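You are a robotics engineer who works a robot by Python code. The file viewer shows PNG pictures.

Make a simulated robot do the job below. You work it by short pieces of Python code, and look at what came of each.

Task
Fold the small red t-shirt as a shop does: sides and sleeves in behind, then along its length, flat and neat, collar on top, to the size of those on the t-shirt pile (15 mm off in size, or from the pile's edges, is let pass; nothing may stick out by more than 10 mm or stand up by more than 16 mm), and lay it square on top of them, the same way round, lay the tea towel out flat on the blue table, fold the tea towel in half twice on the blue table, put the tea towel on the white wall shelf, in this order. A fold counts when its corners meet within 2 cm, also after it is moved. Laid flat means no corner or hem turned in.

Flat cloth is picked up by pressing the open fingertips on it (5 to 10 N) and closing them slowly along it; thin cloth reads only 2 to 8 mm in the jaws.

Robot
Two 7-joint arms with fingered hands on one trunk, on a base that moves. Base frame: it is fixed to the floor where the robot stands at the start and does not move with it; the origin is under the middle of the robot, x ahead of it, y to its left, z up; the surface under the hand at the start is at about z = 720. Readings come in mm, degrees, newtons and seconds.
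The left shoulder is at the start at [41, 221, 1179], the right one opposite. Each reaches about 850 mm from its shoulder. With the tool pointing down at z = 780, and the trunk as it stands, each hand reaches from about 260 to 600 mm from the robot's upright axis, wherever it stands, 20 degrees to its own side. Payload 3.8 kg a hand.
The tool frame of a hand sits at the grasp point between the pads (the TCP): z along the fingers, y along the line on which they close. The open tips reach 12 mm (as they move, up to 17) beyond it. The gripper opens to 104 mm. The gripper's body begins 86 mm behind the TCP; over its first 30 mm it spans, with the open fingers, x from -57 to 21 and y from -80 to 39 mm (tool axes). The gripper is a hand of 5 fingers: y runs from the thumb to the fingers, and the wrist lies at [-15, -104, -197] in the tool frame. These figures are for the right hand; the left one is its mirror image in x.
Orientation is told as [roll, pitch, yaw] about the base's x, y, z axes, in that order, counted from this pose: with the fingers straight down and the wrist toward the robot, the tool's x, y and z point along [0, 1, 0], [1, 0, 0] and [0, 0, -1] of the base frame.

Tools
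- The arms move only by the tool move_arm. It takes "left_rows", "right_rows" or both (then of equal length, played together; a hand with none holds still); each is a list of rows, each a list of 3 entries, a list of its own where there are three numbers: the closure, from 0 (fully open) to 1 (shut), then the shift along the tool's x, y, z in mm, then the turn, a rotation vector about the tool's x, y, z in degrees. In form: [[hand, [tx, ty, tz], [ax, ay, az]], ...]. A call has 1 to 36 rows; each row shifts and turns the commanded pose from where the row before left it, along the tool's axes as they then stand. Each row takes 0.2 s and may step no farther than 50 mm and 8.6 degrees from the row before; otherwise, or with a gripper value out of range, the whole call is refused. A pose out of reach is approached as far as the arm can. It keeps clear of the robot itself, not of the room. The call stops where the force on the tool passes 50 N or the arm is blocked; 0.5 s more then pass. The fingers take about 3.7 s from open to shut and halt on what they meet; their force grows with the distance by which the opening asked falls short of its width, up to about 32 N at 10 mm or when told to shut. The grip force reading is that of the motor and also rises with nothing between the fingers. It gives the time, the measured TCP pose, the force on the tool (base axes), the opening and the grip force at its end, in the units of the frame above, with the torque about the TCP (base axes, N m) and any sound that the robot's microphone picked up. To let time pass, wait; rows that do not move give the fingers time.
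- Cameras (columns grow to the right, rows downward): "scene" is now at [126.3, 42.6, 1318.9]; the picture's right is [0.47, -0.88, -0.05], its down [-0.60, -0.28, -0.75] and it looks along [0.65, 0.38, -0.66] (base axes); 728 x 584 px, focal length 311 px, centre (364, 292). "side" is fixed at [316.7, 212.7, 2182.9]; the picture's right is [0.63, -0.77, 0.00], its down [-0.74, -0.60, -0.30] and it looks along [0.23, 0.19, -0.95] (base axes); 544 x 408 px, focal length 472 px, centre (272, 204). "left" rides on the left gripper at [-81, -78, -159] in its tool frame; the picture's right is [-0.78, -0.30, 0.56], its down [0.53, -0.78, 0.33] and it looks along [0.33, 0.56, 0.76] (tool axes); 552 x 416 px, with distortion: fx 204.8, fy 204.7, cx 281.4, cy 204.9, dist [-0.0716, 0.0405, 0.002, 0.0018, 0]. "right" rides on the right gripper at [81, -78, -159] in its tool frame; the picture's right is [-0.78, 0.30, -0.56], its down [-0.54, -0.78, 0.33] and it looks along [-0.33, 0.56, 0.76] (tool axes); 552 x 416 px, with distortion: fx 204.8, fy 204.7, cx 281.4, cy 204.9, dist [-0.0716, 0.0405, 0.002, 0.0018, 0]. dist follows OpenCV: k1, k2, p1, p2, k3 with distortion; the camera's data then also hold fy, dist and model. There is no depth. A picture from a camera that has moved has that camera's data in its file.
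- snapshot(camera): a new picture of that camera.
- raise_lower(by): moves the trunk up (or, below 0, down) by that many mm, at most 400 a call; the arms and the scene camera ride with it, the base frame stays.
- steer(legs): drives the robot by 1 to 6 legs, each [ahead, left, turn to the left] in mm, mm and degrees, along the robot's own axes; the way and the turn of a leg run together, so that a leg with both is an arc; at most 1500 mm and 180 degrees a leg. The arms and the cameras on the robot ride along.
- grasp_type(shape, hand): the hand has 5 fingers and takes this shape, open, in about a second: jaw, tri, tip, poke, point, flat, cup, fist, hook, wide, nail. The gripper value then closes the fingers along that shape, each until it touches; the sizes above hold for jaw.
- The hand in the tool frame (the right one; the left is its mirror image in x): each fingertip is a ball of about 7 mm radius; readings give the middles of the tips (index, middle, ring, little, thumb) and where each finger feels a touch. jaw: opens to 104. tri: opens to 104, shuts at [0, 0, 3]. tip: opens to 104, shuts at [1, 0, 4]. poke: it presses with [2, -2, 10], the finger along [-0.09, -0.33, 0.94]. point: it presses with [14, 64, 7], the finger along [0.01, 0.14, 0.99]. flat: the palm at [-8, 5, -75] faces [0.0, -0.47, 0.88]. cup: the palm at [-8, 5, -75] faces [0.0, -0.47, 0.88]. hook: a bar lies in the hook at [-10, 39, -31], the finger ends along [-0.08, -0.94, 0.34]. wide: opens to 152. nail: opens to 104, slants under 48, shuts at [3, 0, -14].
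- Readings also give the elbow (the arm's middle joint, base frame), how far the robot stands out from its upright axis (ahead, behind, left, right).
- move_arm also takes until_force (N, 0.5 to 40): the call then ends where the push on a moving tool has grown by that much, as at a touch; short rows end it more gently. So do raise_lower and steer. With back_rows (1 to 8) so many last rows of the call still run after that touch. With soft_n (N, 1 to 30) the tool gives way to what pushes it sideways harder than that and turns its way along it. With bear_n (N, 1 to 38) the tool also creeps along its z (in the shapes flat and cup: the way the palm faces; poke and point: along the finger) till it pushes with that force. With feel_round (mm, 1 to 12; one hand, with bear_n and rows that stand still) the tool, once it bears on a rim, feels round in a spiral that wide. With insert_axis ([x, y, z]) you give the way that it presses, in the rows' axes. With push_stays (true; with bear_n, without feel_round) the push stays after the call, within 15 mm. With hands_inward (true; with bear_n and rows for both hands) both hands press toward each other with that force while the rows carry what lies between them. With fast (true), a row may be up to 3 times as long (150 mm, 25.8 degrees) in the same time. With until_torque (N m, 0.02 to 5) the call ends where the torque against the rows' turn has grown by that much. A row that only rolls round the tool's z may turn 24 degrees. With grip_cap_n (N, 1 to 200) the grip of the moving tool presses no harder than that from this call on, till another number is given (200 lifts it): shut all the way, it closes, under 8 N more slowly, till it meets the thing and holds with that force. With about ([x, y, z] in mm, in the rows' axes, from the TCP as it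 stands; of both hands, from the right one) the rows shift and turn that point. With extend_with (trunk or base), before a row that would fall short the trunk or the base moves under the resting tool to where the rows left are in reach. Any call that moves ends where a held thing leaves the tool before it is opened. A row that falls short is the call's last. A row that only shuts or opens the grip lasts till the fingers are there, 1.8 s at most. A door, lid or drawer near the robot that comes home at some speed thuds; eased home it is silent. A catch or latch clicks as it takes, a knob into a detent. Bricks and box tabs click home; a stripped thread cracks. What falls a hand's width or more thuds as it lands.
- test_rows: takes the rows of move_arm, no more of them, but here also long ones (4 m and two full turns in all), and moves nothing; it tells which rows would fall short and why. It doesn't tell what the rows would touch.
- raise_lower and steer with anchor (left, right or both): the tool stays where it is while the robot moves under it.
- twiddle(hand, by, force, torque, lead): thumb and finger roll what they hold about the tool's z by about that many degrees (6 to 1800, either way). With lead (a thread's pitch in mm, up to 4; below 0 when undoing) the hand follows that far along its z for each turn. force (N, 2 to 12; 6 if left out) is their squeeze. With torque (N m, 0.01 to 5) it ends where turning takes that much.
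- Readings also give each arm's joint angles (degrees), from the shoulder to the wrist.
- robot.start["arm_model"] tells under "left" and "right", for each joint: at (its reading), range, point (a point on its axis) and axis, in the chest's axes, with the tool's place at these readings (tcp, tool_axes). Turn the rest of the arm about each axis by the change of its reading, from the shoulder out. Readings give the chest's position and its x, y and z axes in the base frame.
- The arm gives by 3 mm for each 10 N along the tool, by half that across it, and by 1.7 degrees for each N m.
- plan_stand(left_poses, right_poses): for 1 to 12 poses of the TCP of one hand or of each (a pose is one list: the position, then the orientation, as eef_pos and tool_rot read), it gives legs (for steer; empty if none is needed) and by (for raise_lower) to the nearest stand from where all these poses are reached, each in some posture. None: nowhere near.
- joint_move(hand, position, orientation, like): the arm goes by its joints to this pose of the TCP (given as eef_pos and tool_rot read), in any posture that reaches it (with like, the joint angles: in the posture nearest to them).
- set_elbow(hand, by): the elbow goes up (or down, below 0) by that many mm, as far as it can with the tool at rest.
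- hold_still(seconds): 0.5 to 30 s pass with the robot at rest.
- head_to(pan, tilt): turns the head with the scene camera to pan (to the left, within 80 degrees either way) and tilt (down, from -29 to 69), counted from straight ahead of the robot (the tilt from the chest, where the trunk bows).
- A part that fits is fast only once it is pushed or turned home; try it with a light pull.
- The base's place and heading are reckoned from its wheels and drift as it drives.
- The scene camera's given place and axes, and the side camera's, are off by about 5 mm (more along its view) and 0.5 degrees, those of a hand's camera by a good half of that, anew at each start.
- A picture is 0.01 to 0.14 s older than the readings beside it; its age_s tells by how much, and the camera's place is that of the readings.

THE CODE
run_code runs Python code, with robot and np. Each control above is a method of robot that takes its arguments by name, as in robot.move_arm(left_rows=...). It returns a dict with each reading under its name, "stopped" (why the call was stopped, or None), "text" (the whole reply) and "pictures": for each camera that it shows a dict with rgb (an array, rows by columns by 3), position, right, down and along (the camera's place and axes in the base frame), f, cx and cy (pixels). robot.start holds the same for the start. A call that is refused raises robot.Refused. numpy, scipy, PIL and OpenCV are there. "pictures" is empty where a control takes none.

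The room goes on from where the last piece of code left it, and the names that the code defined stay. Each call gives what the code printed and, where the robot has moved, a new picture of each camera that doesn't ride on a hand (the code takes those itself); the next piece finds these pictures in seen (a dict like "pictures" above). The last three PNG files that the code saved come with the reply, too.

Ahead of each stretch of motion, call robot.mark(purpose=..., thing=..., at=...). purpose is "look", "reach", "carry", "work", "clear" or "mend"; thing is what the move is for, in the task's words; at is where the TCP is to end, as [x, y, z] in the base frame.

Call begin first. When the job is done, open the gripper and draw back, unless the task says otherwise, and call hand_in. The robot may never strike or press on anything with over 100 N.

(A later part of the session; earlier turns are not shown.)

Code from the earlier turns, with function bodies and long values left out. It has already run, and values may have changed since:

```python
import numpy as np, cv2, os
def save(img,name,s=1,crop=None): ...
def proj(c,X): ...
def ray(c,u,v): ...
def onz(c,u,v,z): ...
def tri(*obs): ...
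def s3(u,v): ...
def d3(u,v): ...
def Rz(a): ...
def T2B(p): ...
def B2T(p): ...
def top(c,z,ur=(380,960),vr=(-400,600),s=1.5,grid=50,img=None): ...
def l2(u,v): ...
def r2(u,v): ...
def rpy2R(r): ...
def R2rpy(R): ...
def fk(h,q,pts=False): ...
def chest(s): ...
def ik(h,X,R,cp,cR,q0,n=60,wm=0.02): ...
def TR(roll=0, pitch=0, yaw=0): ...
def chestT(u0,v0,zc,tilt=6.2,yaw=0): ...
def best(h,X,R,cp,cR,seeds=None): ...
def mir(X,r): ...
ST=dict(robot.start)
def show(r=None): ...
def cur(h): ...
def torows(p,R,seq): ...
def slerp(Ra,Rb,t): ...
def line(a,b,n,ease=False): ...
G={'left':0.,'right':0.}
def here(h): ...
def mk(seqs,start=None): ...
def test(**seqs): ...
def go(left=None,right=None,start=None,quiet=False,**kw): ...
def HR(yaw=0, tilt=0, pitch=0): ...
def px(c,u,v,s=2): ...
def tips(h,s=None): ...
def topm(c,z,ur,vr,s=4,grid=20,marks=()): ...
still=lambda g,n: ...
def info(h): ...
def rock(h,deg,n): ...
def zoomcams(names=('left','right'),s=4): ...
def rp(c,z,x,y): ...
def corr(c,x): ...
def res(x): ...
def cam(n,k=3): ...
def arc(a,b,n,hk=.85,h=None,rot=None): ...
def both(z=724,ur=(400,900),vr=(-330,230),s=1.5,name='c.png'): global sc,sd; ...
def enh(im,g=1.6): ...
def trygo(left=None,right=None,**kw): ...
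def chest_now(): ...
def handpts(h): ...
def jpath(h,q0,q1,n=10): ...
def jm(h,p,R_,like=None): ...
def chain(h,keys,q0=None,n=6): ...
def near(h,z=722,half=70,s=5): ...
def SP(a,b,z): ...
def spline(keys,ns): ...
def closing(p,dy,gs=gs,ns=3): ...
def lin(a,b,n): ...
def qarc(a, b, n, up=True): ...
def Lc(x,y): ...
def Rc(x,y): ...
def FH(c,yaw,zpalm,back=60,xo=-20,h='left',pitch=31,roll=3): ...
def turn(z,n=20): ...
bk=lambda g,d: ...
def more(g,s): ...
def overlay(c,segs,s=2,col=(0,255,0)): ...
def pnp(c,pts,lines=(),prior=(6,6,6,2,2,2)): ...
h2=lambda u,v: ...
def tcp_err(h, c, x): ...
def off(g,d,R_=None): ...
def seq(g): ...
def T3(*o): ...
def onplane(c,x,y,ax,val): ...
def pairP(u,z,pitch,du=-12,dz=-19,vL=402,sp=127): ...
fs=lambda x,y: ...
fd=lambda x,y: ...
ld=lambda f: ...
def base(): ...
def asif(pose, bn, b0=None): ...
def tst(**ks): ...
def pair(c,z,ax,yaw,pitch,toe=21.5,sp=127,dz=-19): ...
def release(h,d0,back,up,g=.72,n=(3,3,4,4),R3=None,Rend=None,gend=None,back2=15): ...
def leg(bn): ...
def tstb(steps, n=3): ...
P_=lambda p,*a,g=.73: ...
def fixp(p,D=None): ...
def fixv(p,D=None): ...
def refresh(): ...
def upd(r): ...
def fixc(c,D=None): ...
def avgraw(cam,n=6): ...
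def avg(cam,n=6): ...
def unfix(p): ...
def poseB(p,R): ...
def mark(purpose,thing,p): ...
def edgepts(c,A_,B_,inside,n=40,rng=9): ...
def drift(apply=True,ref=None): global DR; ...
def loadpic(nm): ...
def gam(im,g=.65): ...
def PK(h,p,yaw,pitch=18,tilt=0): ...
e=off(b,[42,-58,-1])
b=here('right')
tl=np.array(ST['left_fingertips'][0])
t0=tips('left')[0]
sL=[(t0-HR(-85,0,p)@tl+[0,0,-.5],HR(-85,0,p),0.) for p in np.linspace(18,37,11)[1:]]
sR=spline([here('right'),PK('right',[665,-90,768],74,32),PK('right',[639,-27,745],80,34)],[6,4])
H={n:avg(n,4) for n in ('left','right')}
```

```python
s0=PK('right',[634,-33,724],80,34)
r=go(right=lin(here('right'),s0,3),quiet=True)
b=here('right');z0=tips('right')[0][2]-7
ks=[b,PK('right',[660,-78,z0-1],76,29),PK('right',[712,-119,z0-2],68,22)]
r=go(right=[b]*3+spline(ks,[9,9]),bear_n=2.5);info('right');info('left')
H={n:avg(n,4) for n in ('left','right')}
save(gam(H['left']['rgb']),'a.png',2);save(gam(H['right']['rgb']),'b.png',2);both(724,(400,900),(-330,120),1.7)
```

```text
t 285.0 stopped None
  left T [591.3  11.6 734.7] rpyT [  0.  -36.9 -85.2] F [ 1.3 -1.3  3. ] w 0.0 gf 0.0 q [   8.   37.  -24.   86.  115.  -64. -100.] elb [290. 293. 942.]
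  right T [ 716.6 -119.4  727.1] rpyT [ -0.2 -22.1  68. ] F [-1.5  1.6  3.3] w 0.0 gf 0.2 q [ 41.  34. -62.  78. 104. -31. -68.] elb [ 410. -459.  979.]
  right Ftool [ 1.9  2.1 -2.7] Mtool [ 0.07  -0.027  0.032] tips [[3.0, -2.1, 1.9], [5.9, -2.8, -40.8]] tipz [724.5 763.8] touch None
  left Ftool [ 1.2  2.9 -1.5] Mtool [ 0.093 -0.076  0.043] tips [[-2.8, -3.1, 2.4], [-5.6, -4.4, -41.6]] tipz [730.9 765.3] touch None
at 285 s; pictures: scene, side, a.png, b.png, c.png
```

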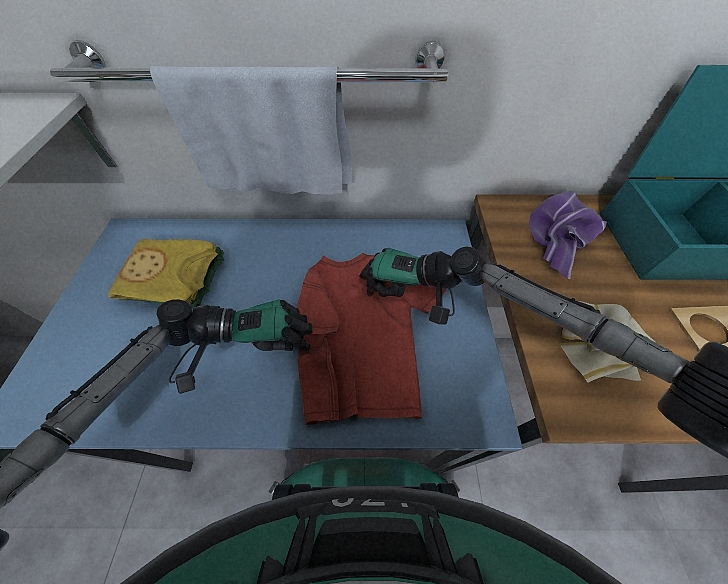

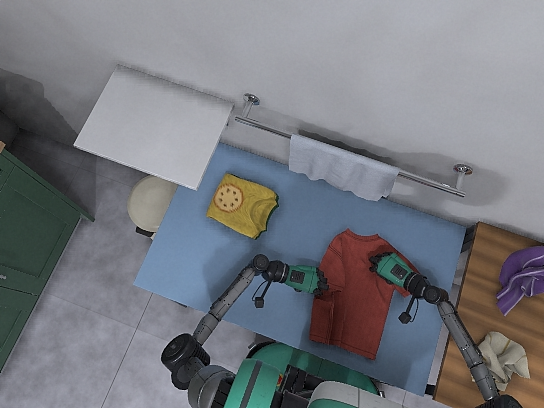

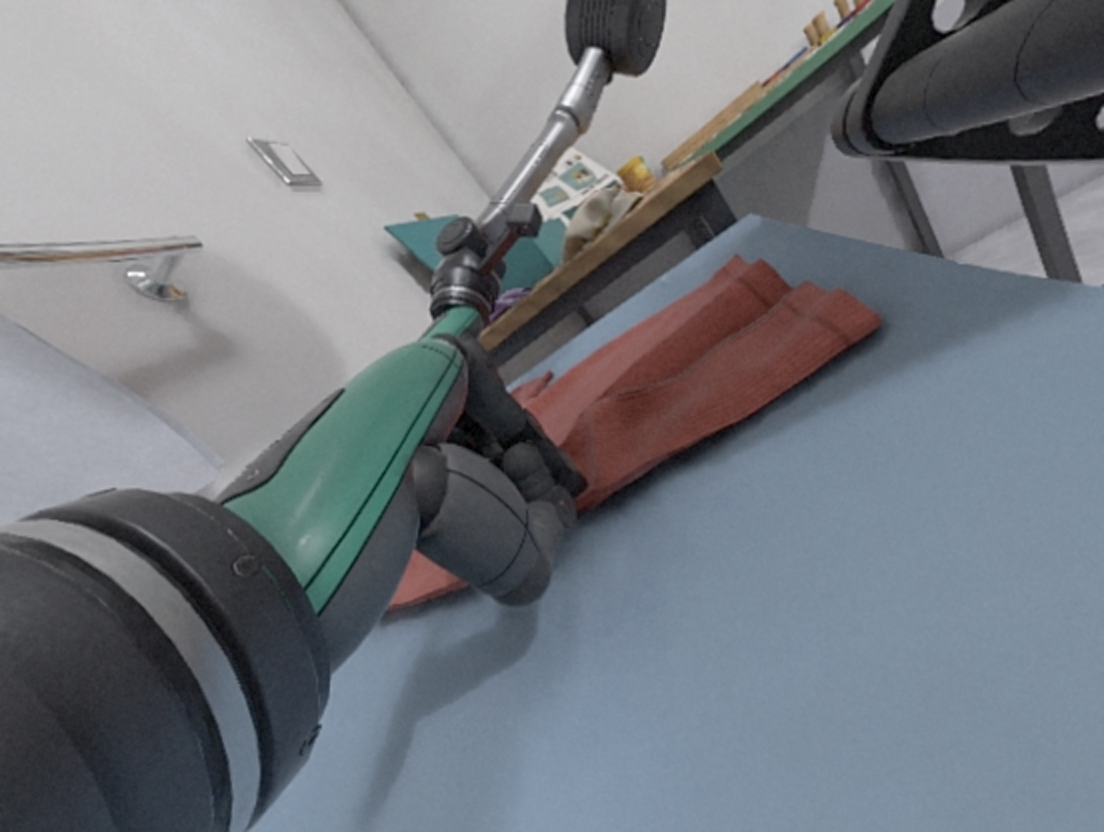

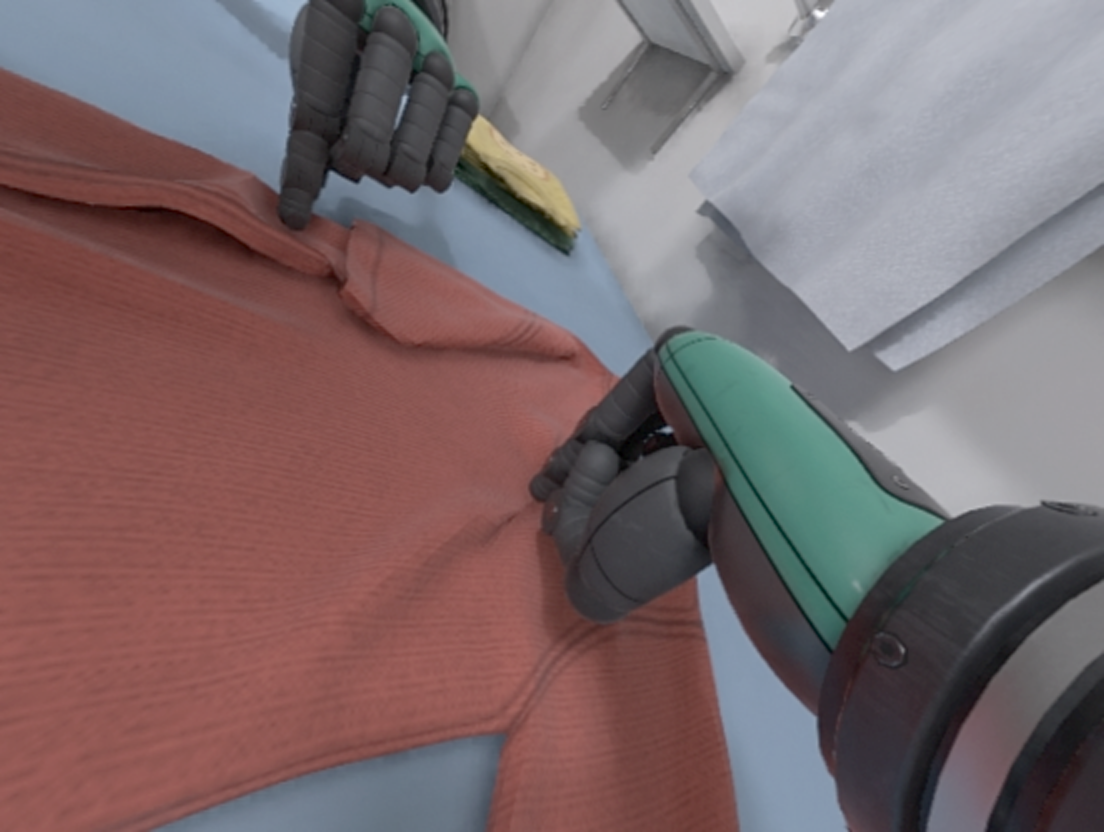

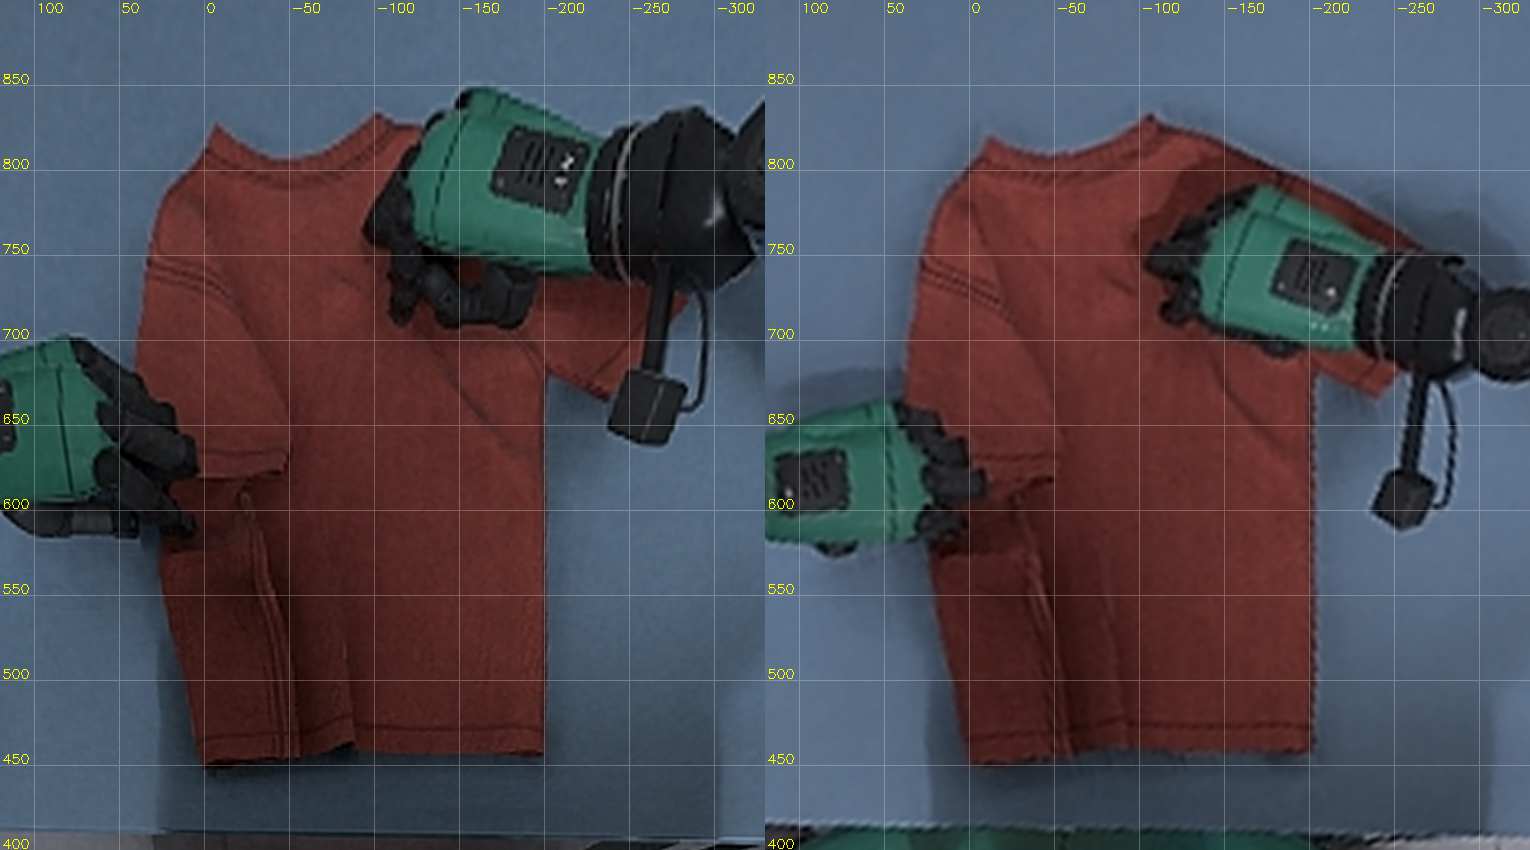

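```python
a=here('left');b=here('right')
sL=spline([a,off(a,[0,0,18]),PK('left',[530,5,762],-88,24),PK('left',[484,-8,745],-92)],[2,4,3])
sR=spline([b,off(b,[0,0,18]),PK('right',[560,-160,760],80),PK('right',[484,-170,738],86)],[2,4,3])
r=trygo(sL,sR)
H={n:avg(n,6) for n in ('left','right')}
save(gam(H['left']['rgb']),'a.png',2);save(gam(H['right']['rgb']),'b.png',2);both(724,(400,900),(-330,120),1.7)
```

```text
Traceback (most recent call last):
  File "code124", line 4, in <module>
    r=trygo(sL,sR)
  File "code22", line 16, in trygo
    return go(left,right,**kw)
  File "code9", line 28, in go
    r=upd(robot.move_arm(**mk(seqs,start),**kw))
          ~~~~~~~~~~~~~~^^^^^^^^^^^^^^^^^^^^^^^
Refused: row 5 steps farther than a row can; nothing moved
at 285 s; pictures: scene, side
```

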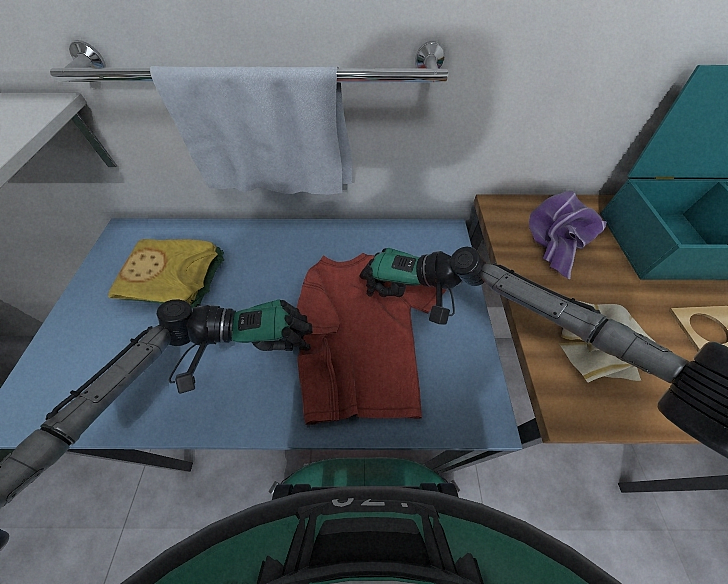

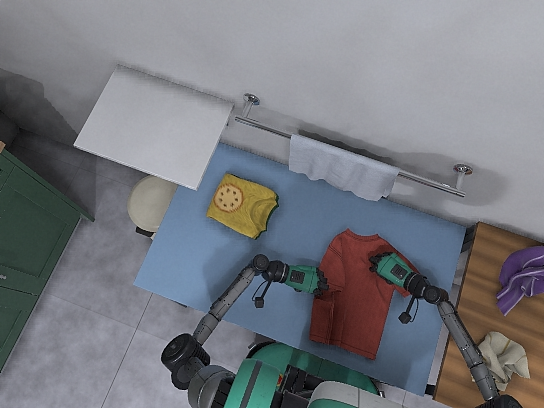

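```python
a=here('left')
sL=spline([a,off(a,[0,0,16]),PK('left',[622,16,754],-85,26),PK('left',[636,20,745],-85,20),PK('left',[636,21,730],-85,19)],[2,3,2,2])
r=trygo(sL,quiet=True)
a=here('left');e=off(a,[-3,33,-2])
r=go(left=[a]*3+line(a,e,9,True),bear_n=2.5,quiet=True);info('left');info('right')
a=here('left')
r=trygo(left=spline([a,off(a,[0,1,18]),off(a,[0,8,55])],[2,3]))
H={n:avg(n,6) for n in ('left','right')}
save(gam(H['left']['rgb']),'a.png',2);save(gam(H['right']['rgb']),'b.png',4,(60,20,330,220));both(724,(400,900),(-330,120),1.7)
```

```text
left Ftool [ 0.4  1.8 -2.1] Mtool [ 0.03  -0.049  0.015] tips [[-2.7, -1.9, 1.6], [-5.7, -3.1, -40.8]] tipz [730.5 770.1] touch None
  right Ftool [ 0.9  0.7 -3.1] Mtool [ 0.048 -0.062  0.039] tips [[1.9, 1.4, 3.0], [5.9, -2.8, -40.8]] tipz [724.7 763.7] touch None
t 291.9 stopped None
  left T [635.9  59.6 786.9] rpyT [ -0.1 -19.1 -84.9] F [ 0.3 -0.3  0.1] w 0.0 gf 0.0 q [ 20.  48. -29.  95. 103. -64. -77.] elb [329. 332. 986.]
  right T [ 717.  -121.3  726.7] rpyT [ -0.3 -22.1  68. ] F [-1.2 -0.1  3. ] w 0.0 gf 0.0 q [ 41.  34. -62.  78. 104. -31. -68.] elb [ 409. -460.  979.]
at 292 s; pictures: scene, side, a.png, b.png, c.png
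```

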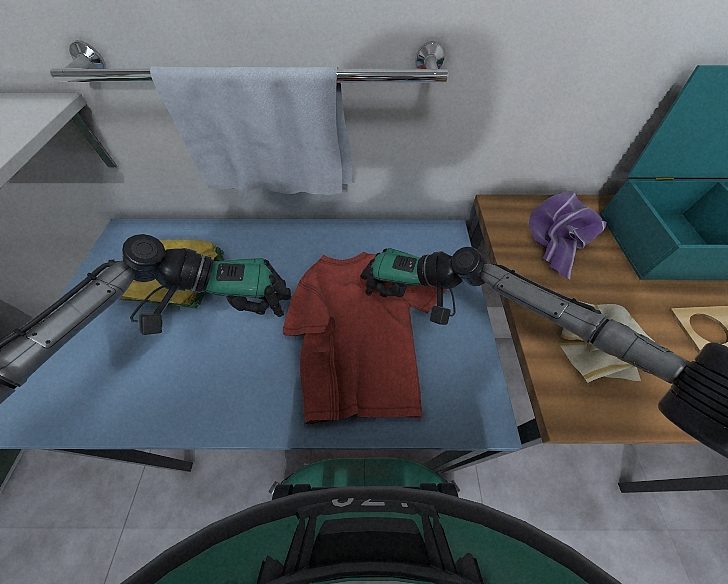

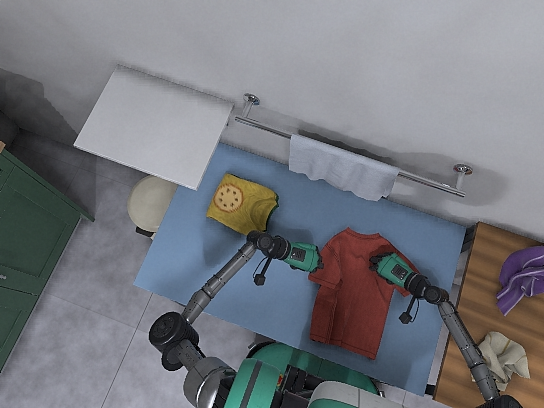

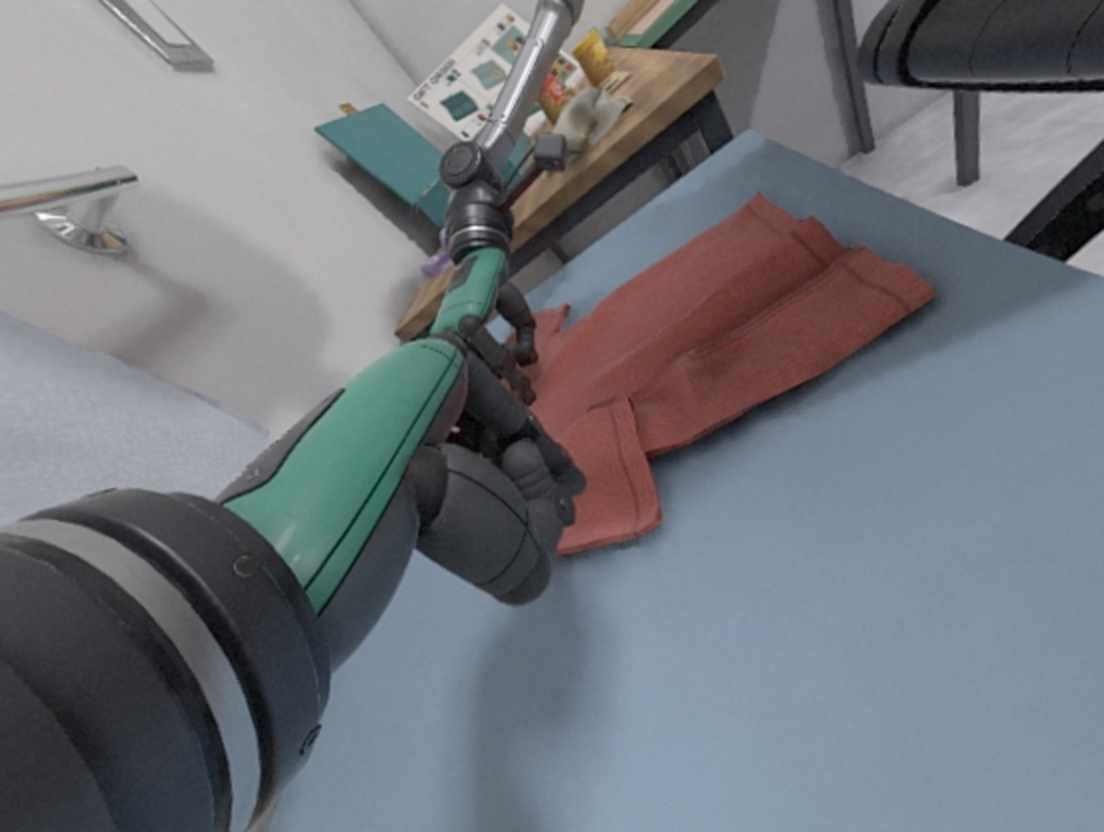

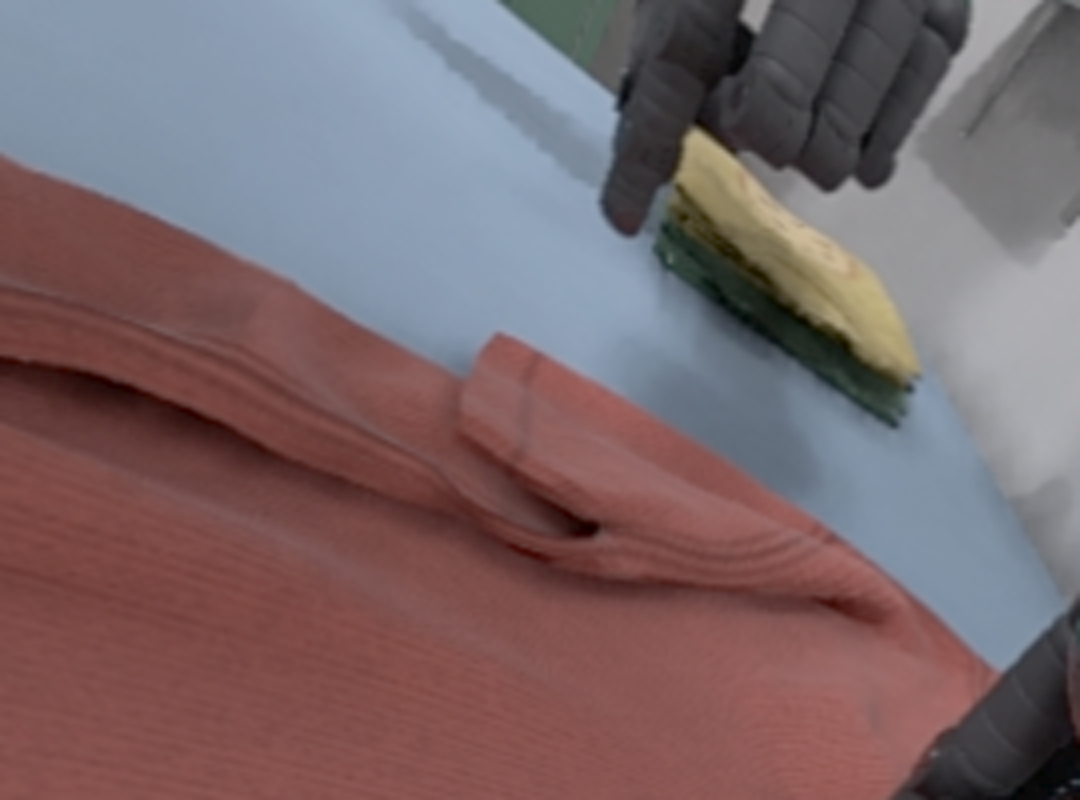

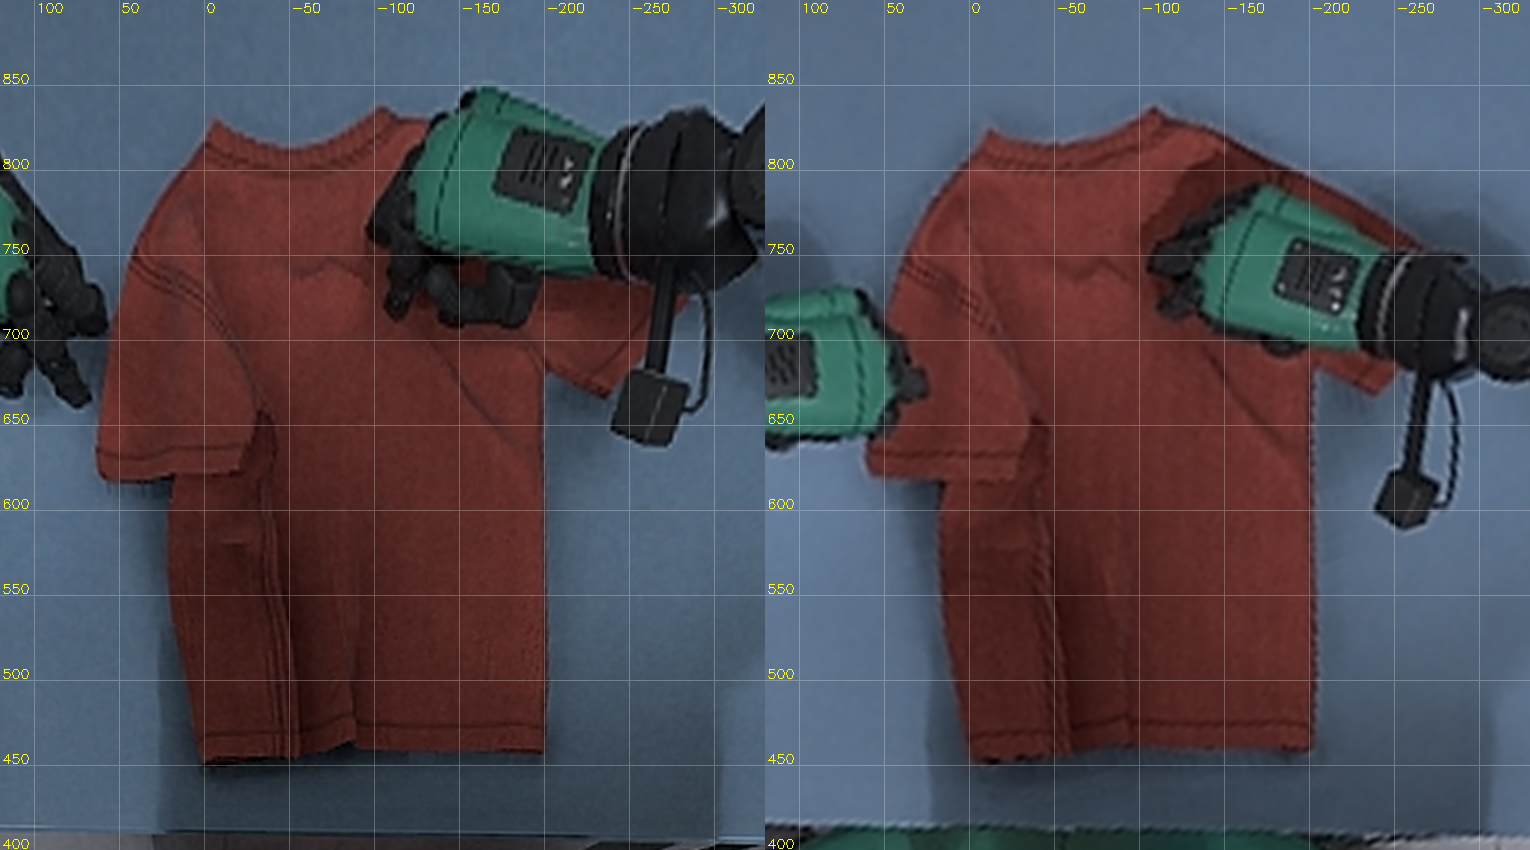

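```python
a=here('left');b=here('right')
sL=spline([a,PK('left',[560,30,772],-88),PK('left',[492,-6,748],-92),PK('left',[488,-8,729],-92)],[4,4,3])
sR=spline([b,off(b,[0,0,18]),PK('right',[510,-168,750],84),PK('right',[490,-174,723],86)],[2,6,3])
r=trygo(sL,sR,quiet=True)
a=here('left');b=here('right')
r=go([a]*3+line(a,off(a,[-8,31,0]),9,True),[b]*3+line(b,off(b,[-4,-2,0]),9,True),bear_n=3.5,quiet=True);info('left');info('right')
a=here('left');b=here('right')
r=trygo(spline([a,off(a,[0,0,18]),P_([590,70,800],-55,-5,8,g=0)],[2,6]),spline([b,off(b,[0,0,18]),P_([560,-290,810],50,10,8,g=0)],[2,6]))
H={n:avg(n,6) for n in ('left','right')}
both(724,(400,900),(-330,120),1.7)
```

```text
left Ftool [ 0.8  2.1 -2.5] Mtool [-0.017 -0.057  0.024] tips [[-2.0, 0.5, 3.0], [-5.7, -3.1, -40.8]] tipz [731.3 771.9] touch None
  right Ftool [-0.4  1.9 -2.8] Mtool [ 0.066 -0.015  0.006] tips [[2.3, -1.8, 2.0], [6.7, -4.2, -41.5]] tipz [723.2 763.8] touch None
t 300.1 stopped None
  left T [589.8  71.1 798.6] rpyT [ -5.1  -7.9 -54.9] F [0.3 0.1 0.2] w 0.0 gf 0.1 q [  4.  64. -26. 121.  76. -41. -26.] elb [ 278.  383. 1040.]
  right T [ 558.8 -289.4  808.8] rpyT [ 9.8 -8.2 49.9] F [-0.4  0.4  0.3] w 0.0 gf 0.1 q [ 30.  84. -60. 124.  95. -23. -28.] elb [ 285. -604. 1137.]
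at 300 s; pictures: scene, side, c.png
```

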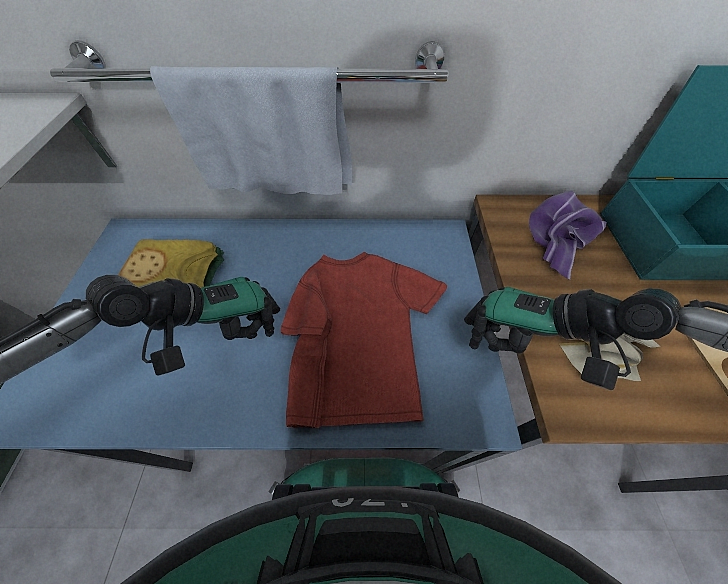

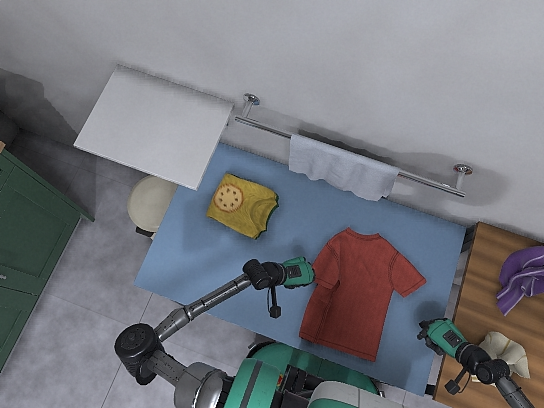

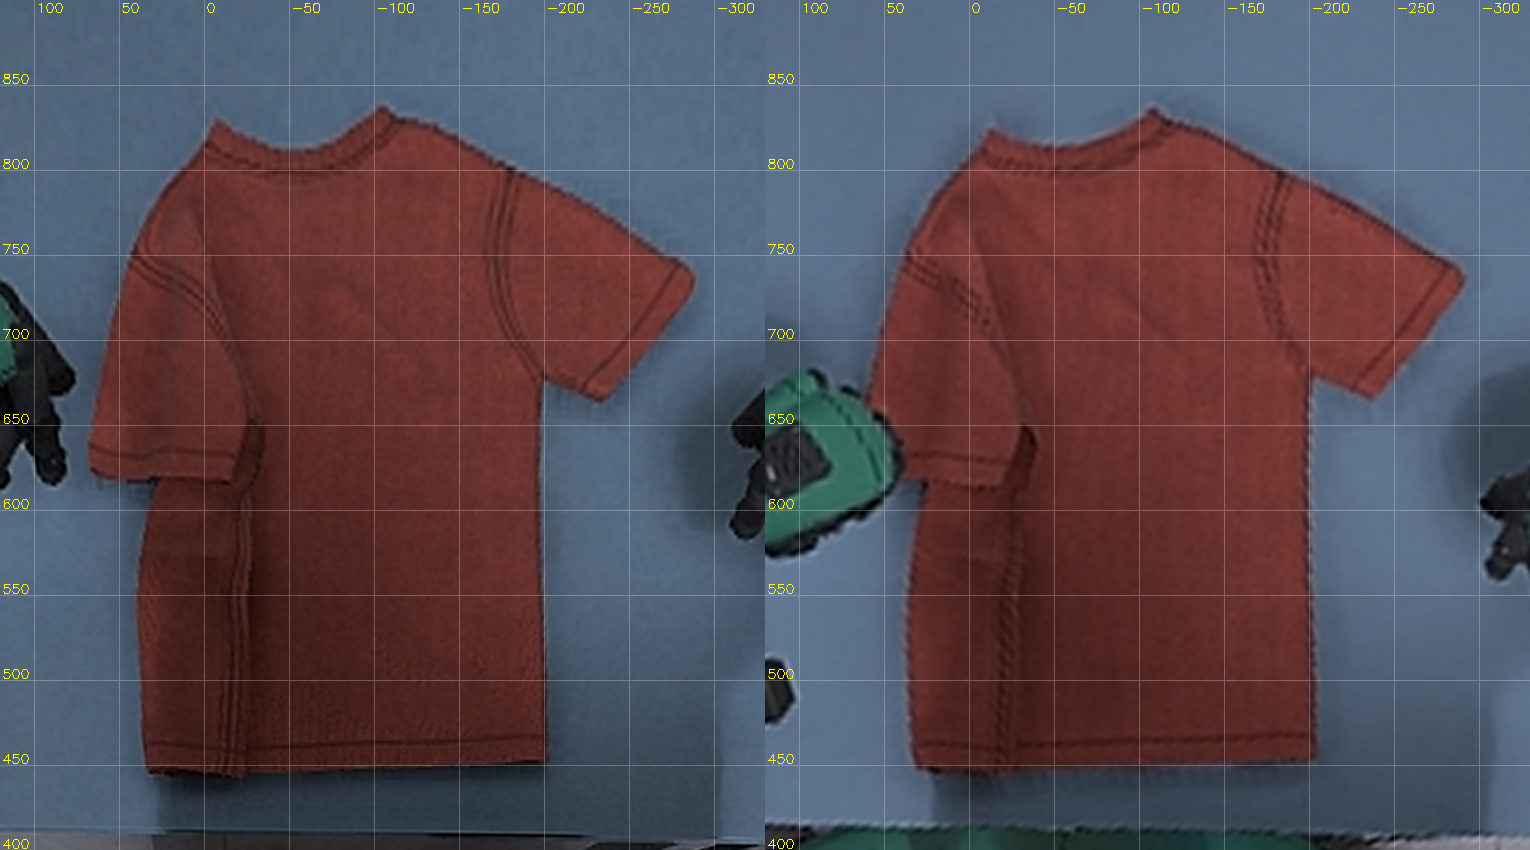

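```python
for h in ('left','right'):
    upd(robot.grasp_type(shape='tip',hand=h));G[h]=0.
wR=P_([600,-290,850],20,15,5,g=.5)
for t0,y1,t1 in [(-38,25,35),(-38,15,35),(-38,15,28),(-35,5,35),(-35,10,22)]:
    s=P_([646,53,732],-8,t0,-1.5);e=P_([734,-84,746],y1,t1,0,g=1)
    print(t0,y1,t1,tst(left=[s,P_([690,-15,800],(y1-8)/2,0),e,off(e,[8,-18,6])])[:170])
```

```text
-38 25 35 left hand would fall short: row 15, 16 (row 15: the arm would meet the robot's body; short by 7.0 mm and 0.0 degrees; the last pose is in reach with the trunk moved by -1
-38 15 35 every row is in reach
-38 15 28 every row is in reach
-35 5 35 every row is in reach
-35 10 22 every row is in reach
at 302 s; pictures: scene, side
```

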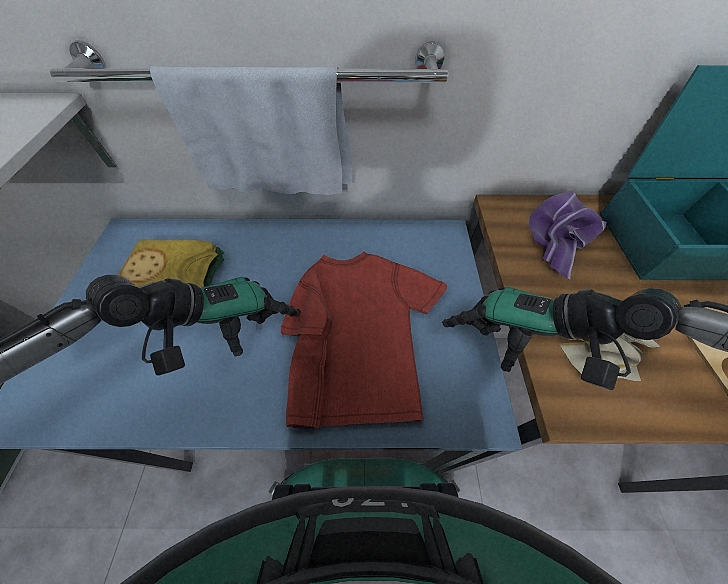

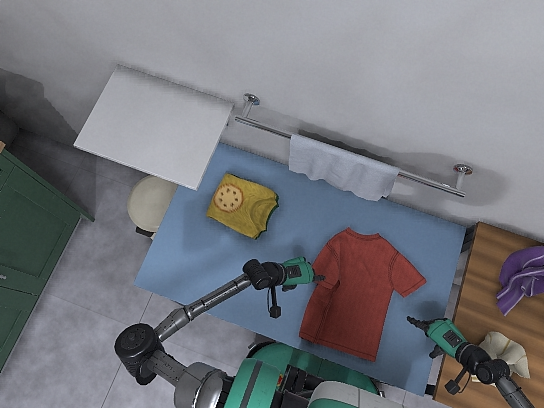

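```python
mark('mend','small red t-shirt: flip the left sleeve across the back',[734,-84,746])
sL=spline([here('left'),P_([632,66,780],-20,-28,0,g=.6),P_([646,57,746],-8,-36,-1.5,g=.75)],[7,4])
r=trygo(sL)
H={n:avg(n,6) for n in ('left',)}
save(gam(H['left']['rgb']),'a.png',2);save(near('left',724),'b.png')
```

```text
t 304.9 stopped None
  left T [645.8  57.6 745.1] rpyT [-36.    1.5  -8.1] F [ 0.3 -0.7  0.6] w 26.5 gf 0.1 q [  3.  47. -24. 105.  65. -37.  19.] elb [271. 330. 971.]
  right T [ 558.9 -289.4  808.7] rpyT [ 9.8 -8.2 49.9] F [-0.3  0.3  0.2] w 102.2 gf 0.1 q [ 30.  84. -60. 124.  95. -23. -28.] elb [ 285. -604. 1137.]
at 305 s; pictures: scene, side, a.png, b.png
```

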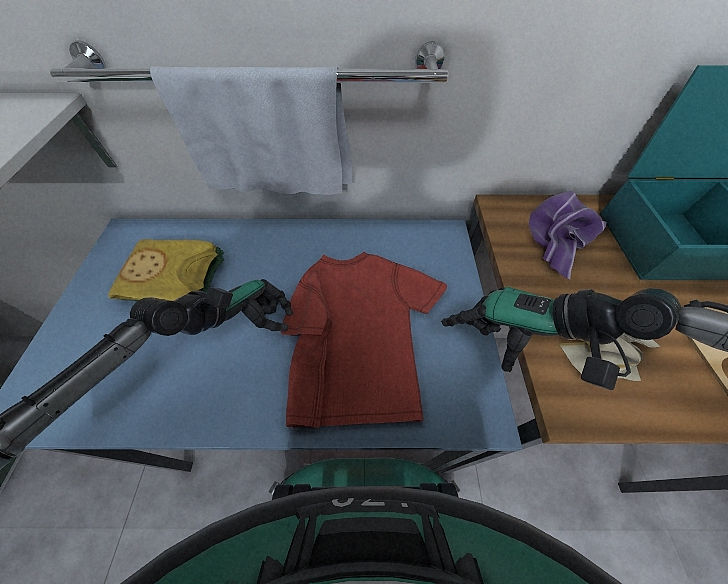

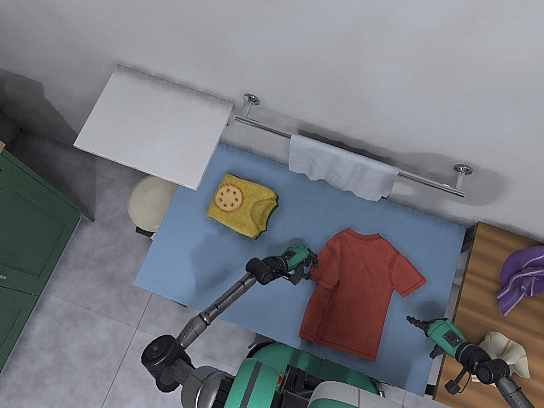

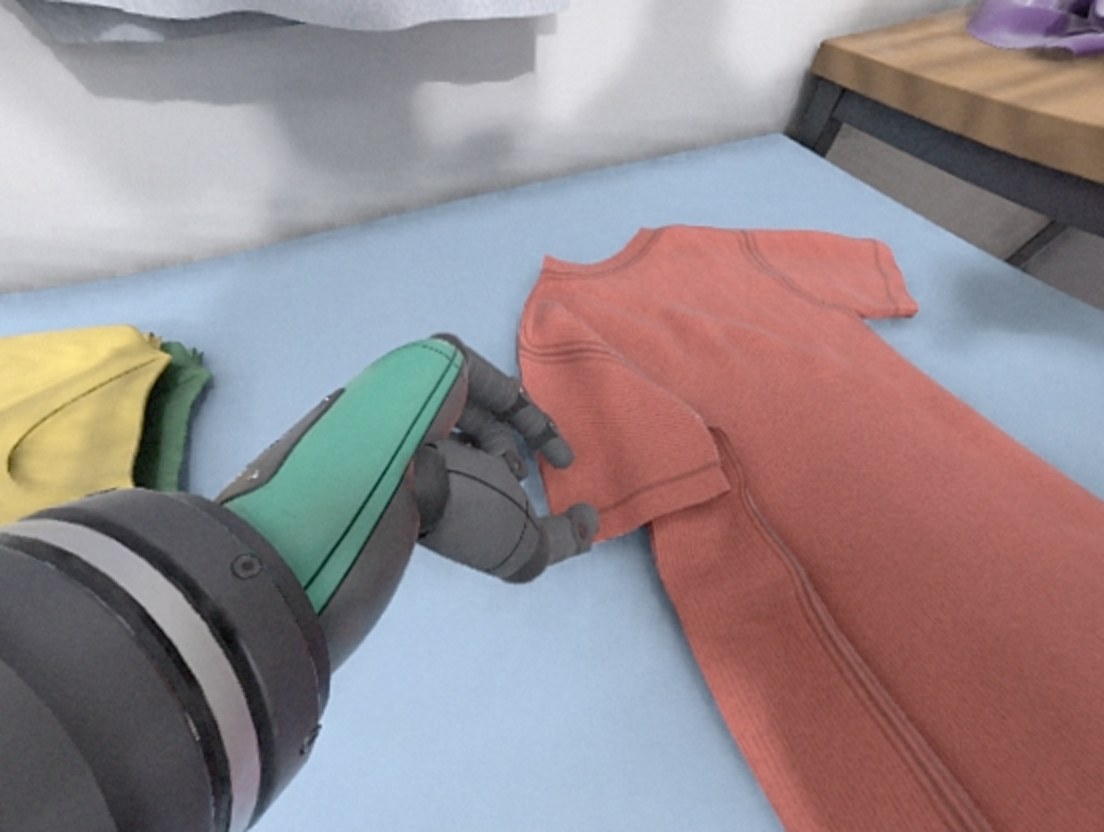

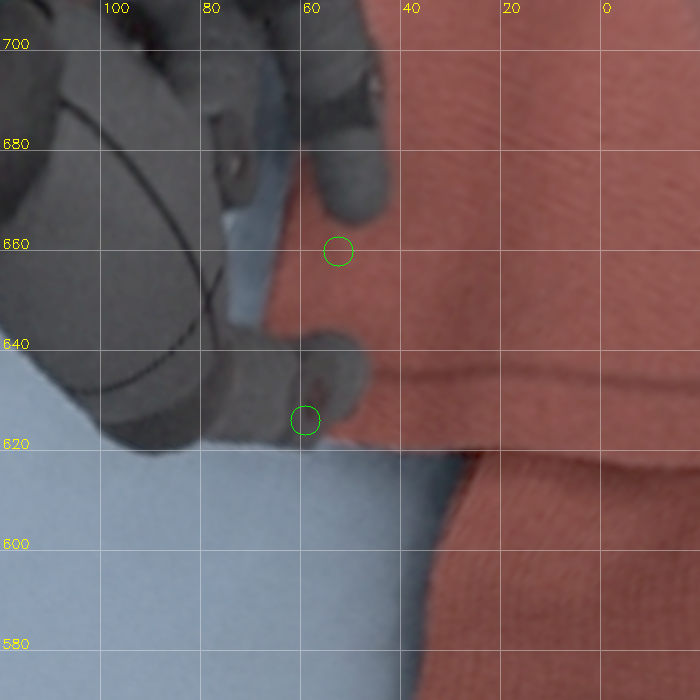

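```python
a=here('left');k=(np.array([651.,59,733]),a[1],.75)
r=go(left=lin(a,k,2),quiet=True)
a=here('left');r=go(left=[a]*4+closing(a,2,gs=[.79,.83,.87,.91,.955,1]),bear_n=6);info('left')
if ST['left_grip_width']>1.5:
    e=P_([729,-76,750],15,35,0,g=1)
    r=trygo(arc(here('left'),e,16,.8));info('left')
H={n:avg(n,6) for n in ('left',)}
save(gam(H['left']['rgb']),'a.png',2);both(724,(400,900),(-330,120),1.7)
```

```text
t 309.6 stopped None
  left T [652.4  55.5 732.9] rpyT [-36.1   1.3  -8.1] F [-0.5 -0.3  7.2] w 6.6 gf 32.3 q [  5.  45. -25. 102.  66. -36.  16.] elb [277. 323. 964.]
  right T [ 558.4 -289.5  808.9] rpyT [ 9.7 -8.2 49.9] F [-0.3  0.4  0.1] w 102.2 gf 0.0 q [ 30.  84. -60. 124.  95. -23. -28.] elb [ 285. -604. 1137.]
  left Ftool [-4.6 -0.7 -5.6] Mtool [ 0.002  0.013 -0.027] tips [[-0.8, 7.1, 1.7], [-2.8, -6.5, 2.4]] tipz [731.8 732.8] touch None
t 313.3 stopped None
  left T [729.  -75.9 746.1] rpyT [35.1  0.2 15.2] F [-0.1  0.8  0.1] w 6.6 gf 31.8 q [ 50.  -8. -68.  53.  -9. -99.  59.] elb [461.  56. 984.]
  right T [ 558.8 -289.6  808.4] rpyT [ 9.8 -8.2 49.9] F [-0.5  0.6  0.2] w 102.2 gf 0.0 q [ 30.  84. -60. 124.  95. -23. -28.] elb [ 285. -604. 1137.]
  left Ftool [0.7 0.1 0.3] Mtool [-0.    -0.121  0.061] tips [[-0.8, 7.1, 1.7], [-2.8, -6.5, 2.4]] tipz [744.2 742.5] touch None
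at 314 s; pictures: scene, side, a.png, c.png
```

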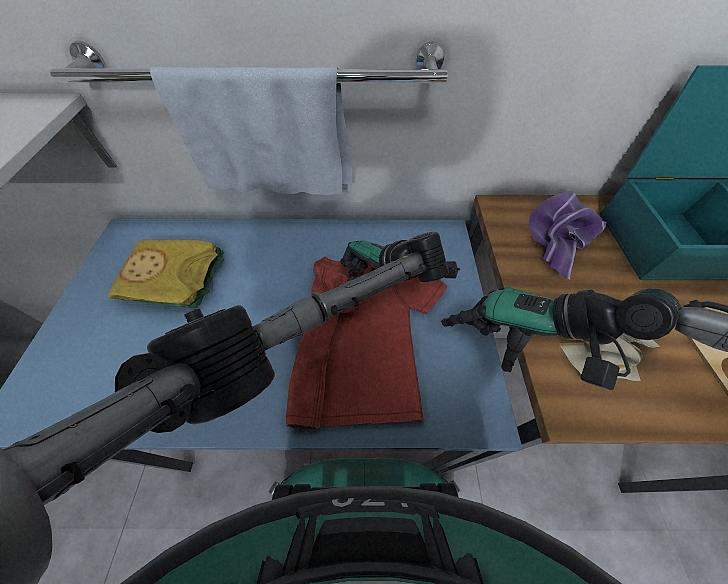

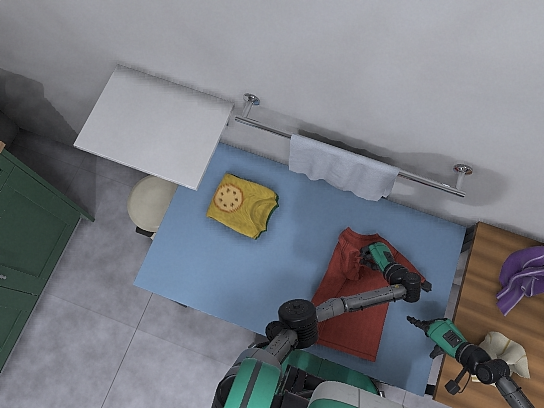

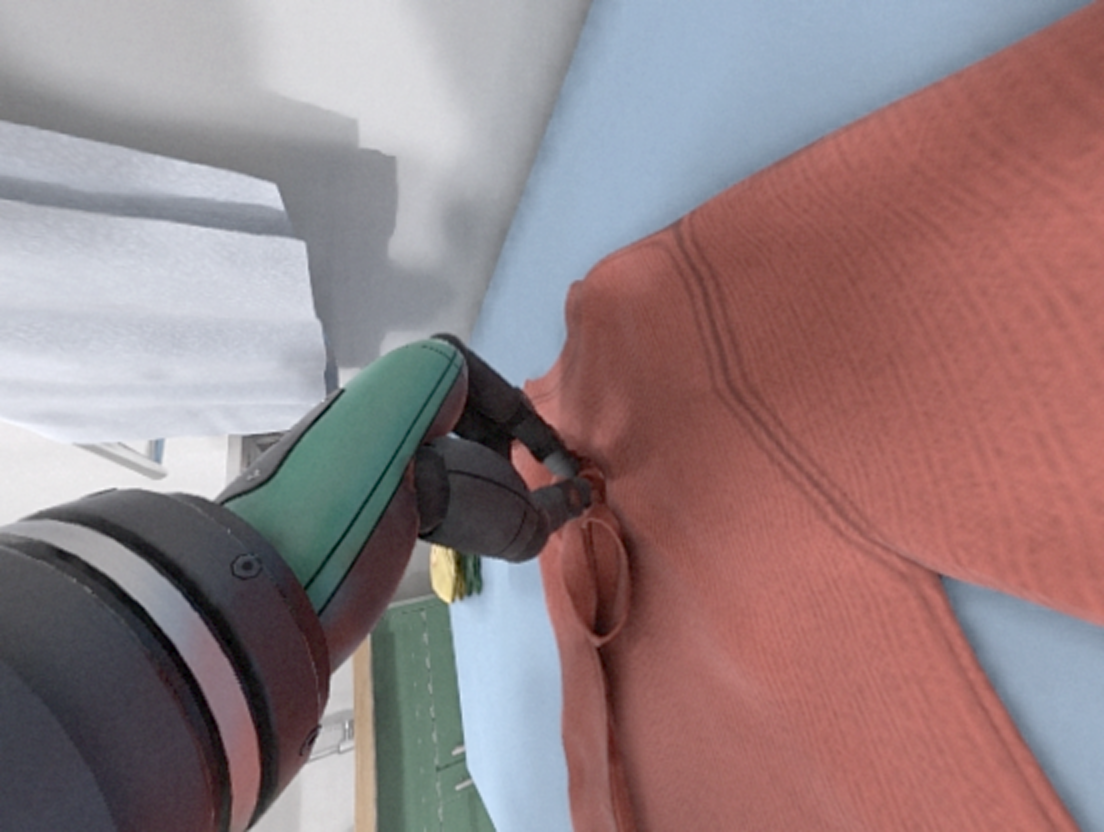

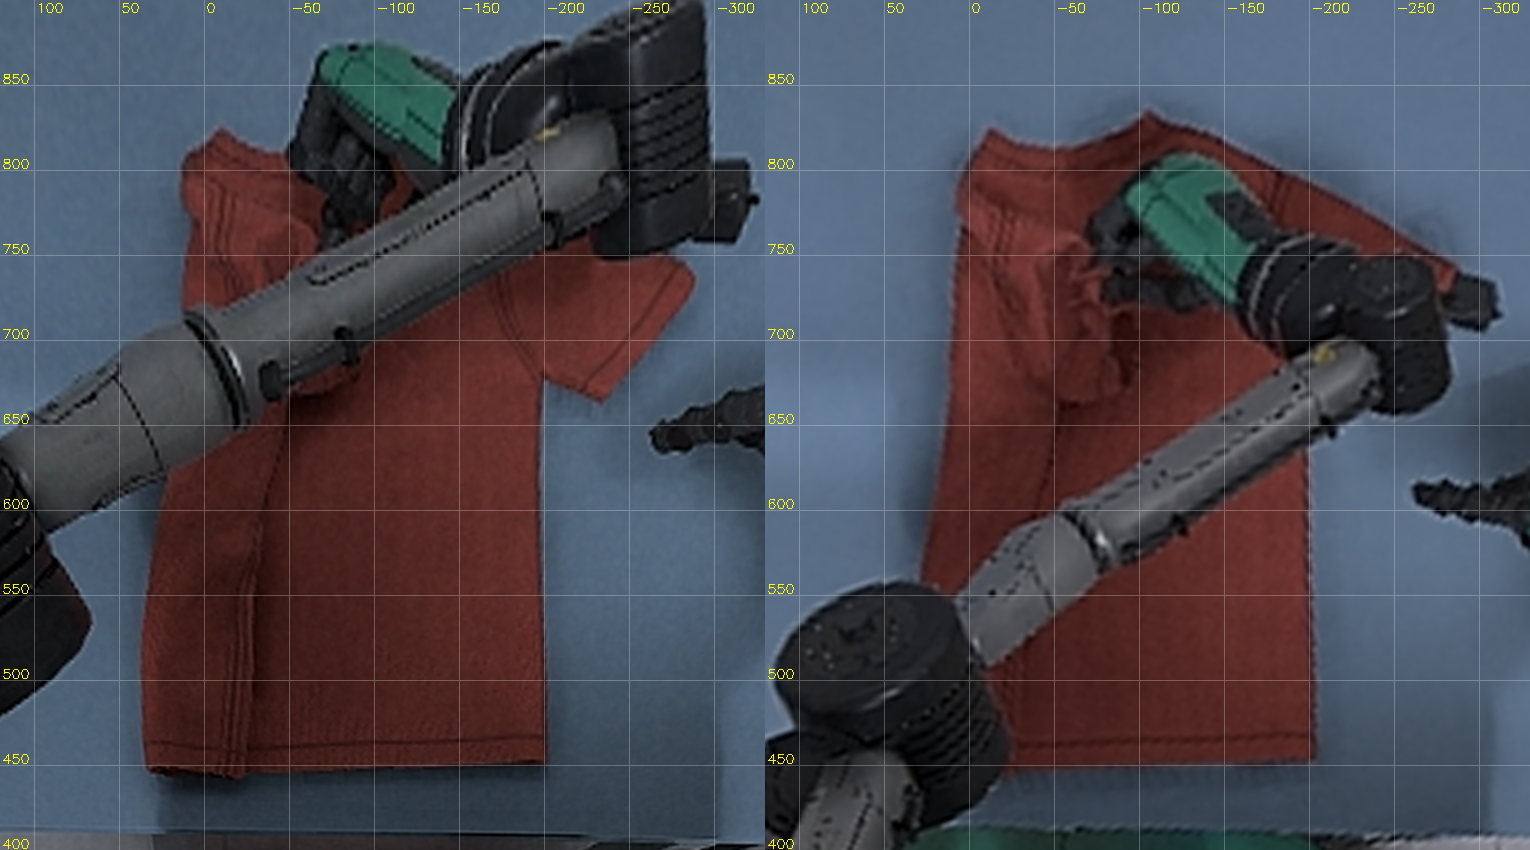

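```python
a=here('left')
sL=spline([a,(a[0]+[1,-4,3],a[1],.85),(a[0]+[3,-18,11],a[1],.58),P_([715,-85,805],10,20,0,g=.5),P_([600,40,820],-30,0,8,g=.5)],[3,4,3,8])
r=trygo(sL)
H={n:avg(n,6) for n in ('left','right')}
save(gam(H['left']['rgb']),'a.png',2);save(gam(H['right']['rgb']),'b.png',2);both(724,(400,900),(-330,120),1.7)
```

```text
t 317.7 stopped None
  left T [599.5  40.9 820.2] rpyT [  0.2  -7.8 -30.5] F [ 0.4 -0.4  0.1] w 50.3 gf 0.1 q [ 46.  72. -76. 134.  20. -43.  53.] elb [ 338.  393. 1093.]
  right T [ 558.8 -289.4  808.8] rpyT [ 9.8 -8.2 49.9] F [-0.6  0.5  0.1] w 102.2 gf 0.0 q [ 31.  84. -60. 124.  95. -23. -28.] elb [ 285. -604. 1136.]
at 318 s; pictures: scene, side, a.png, b.png, c.png
```

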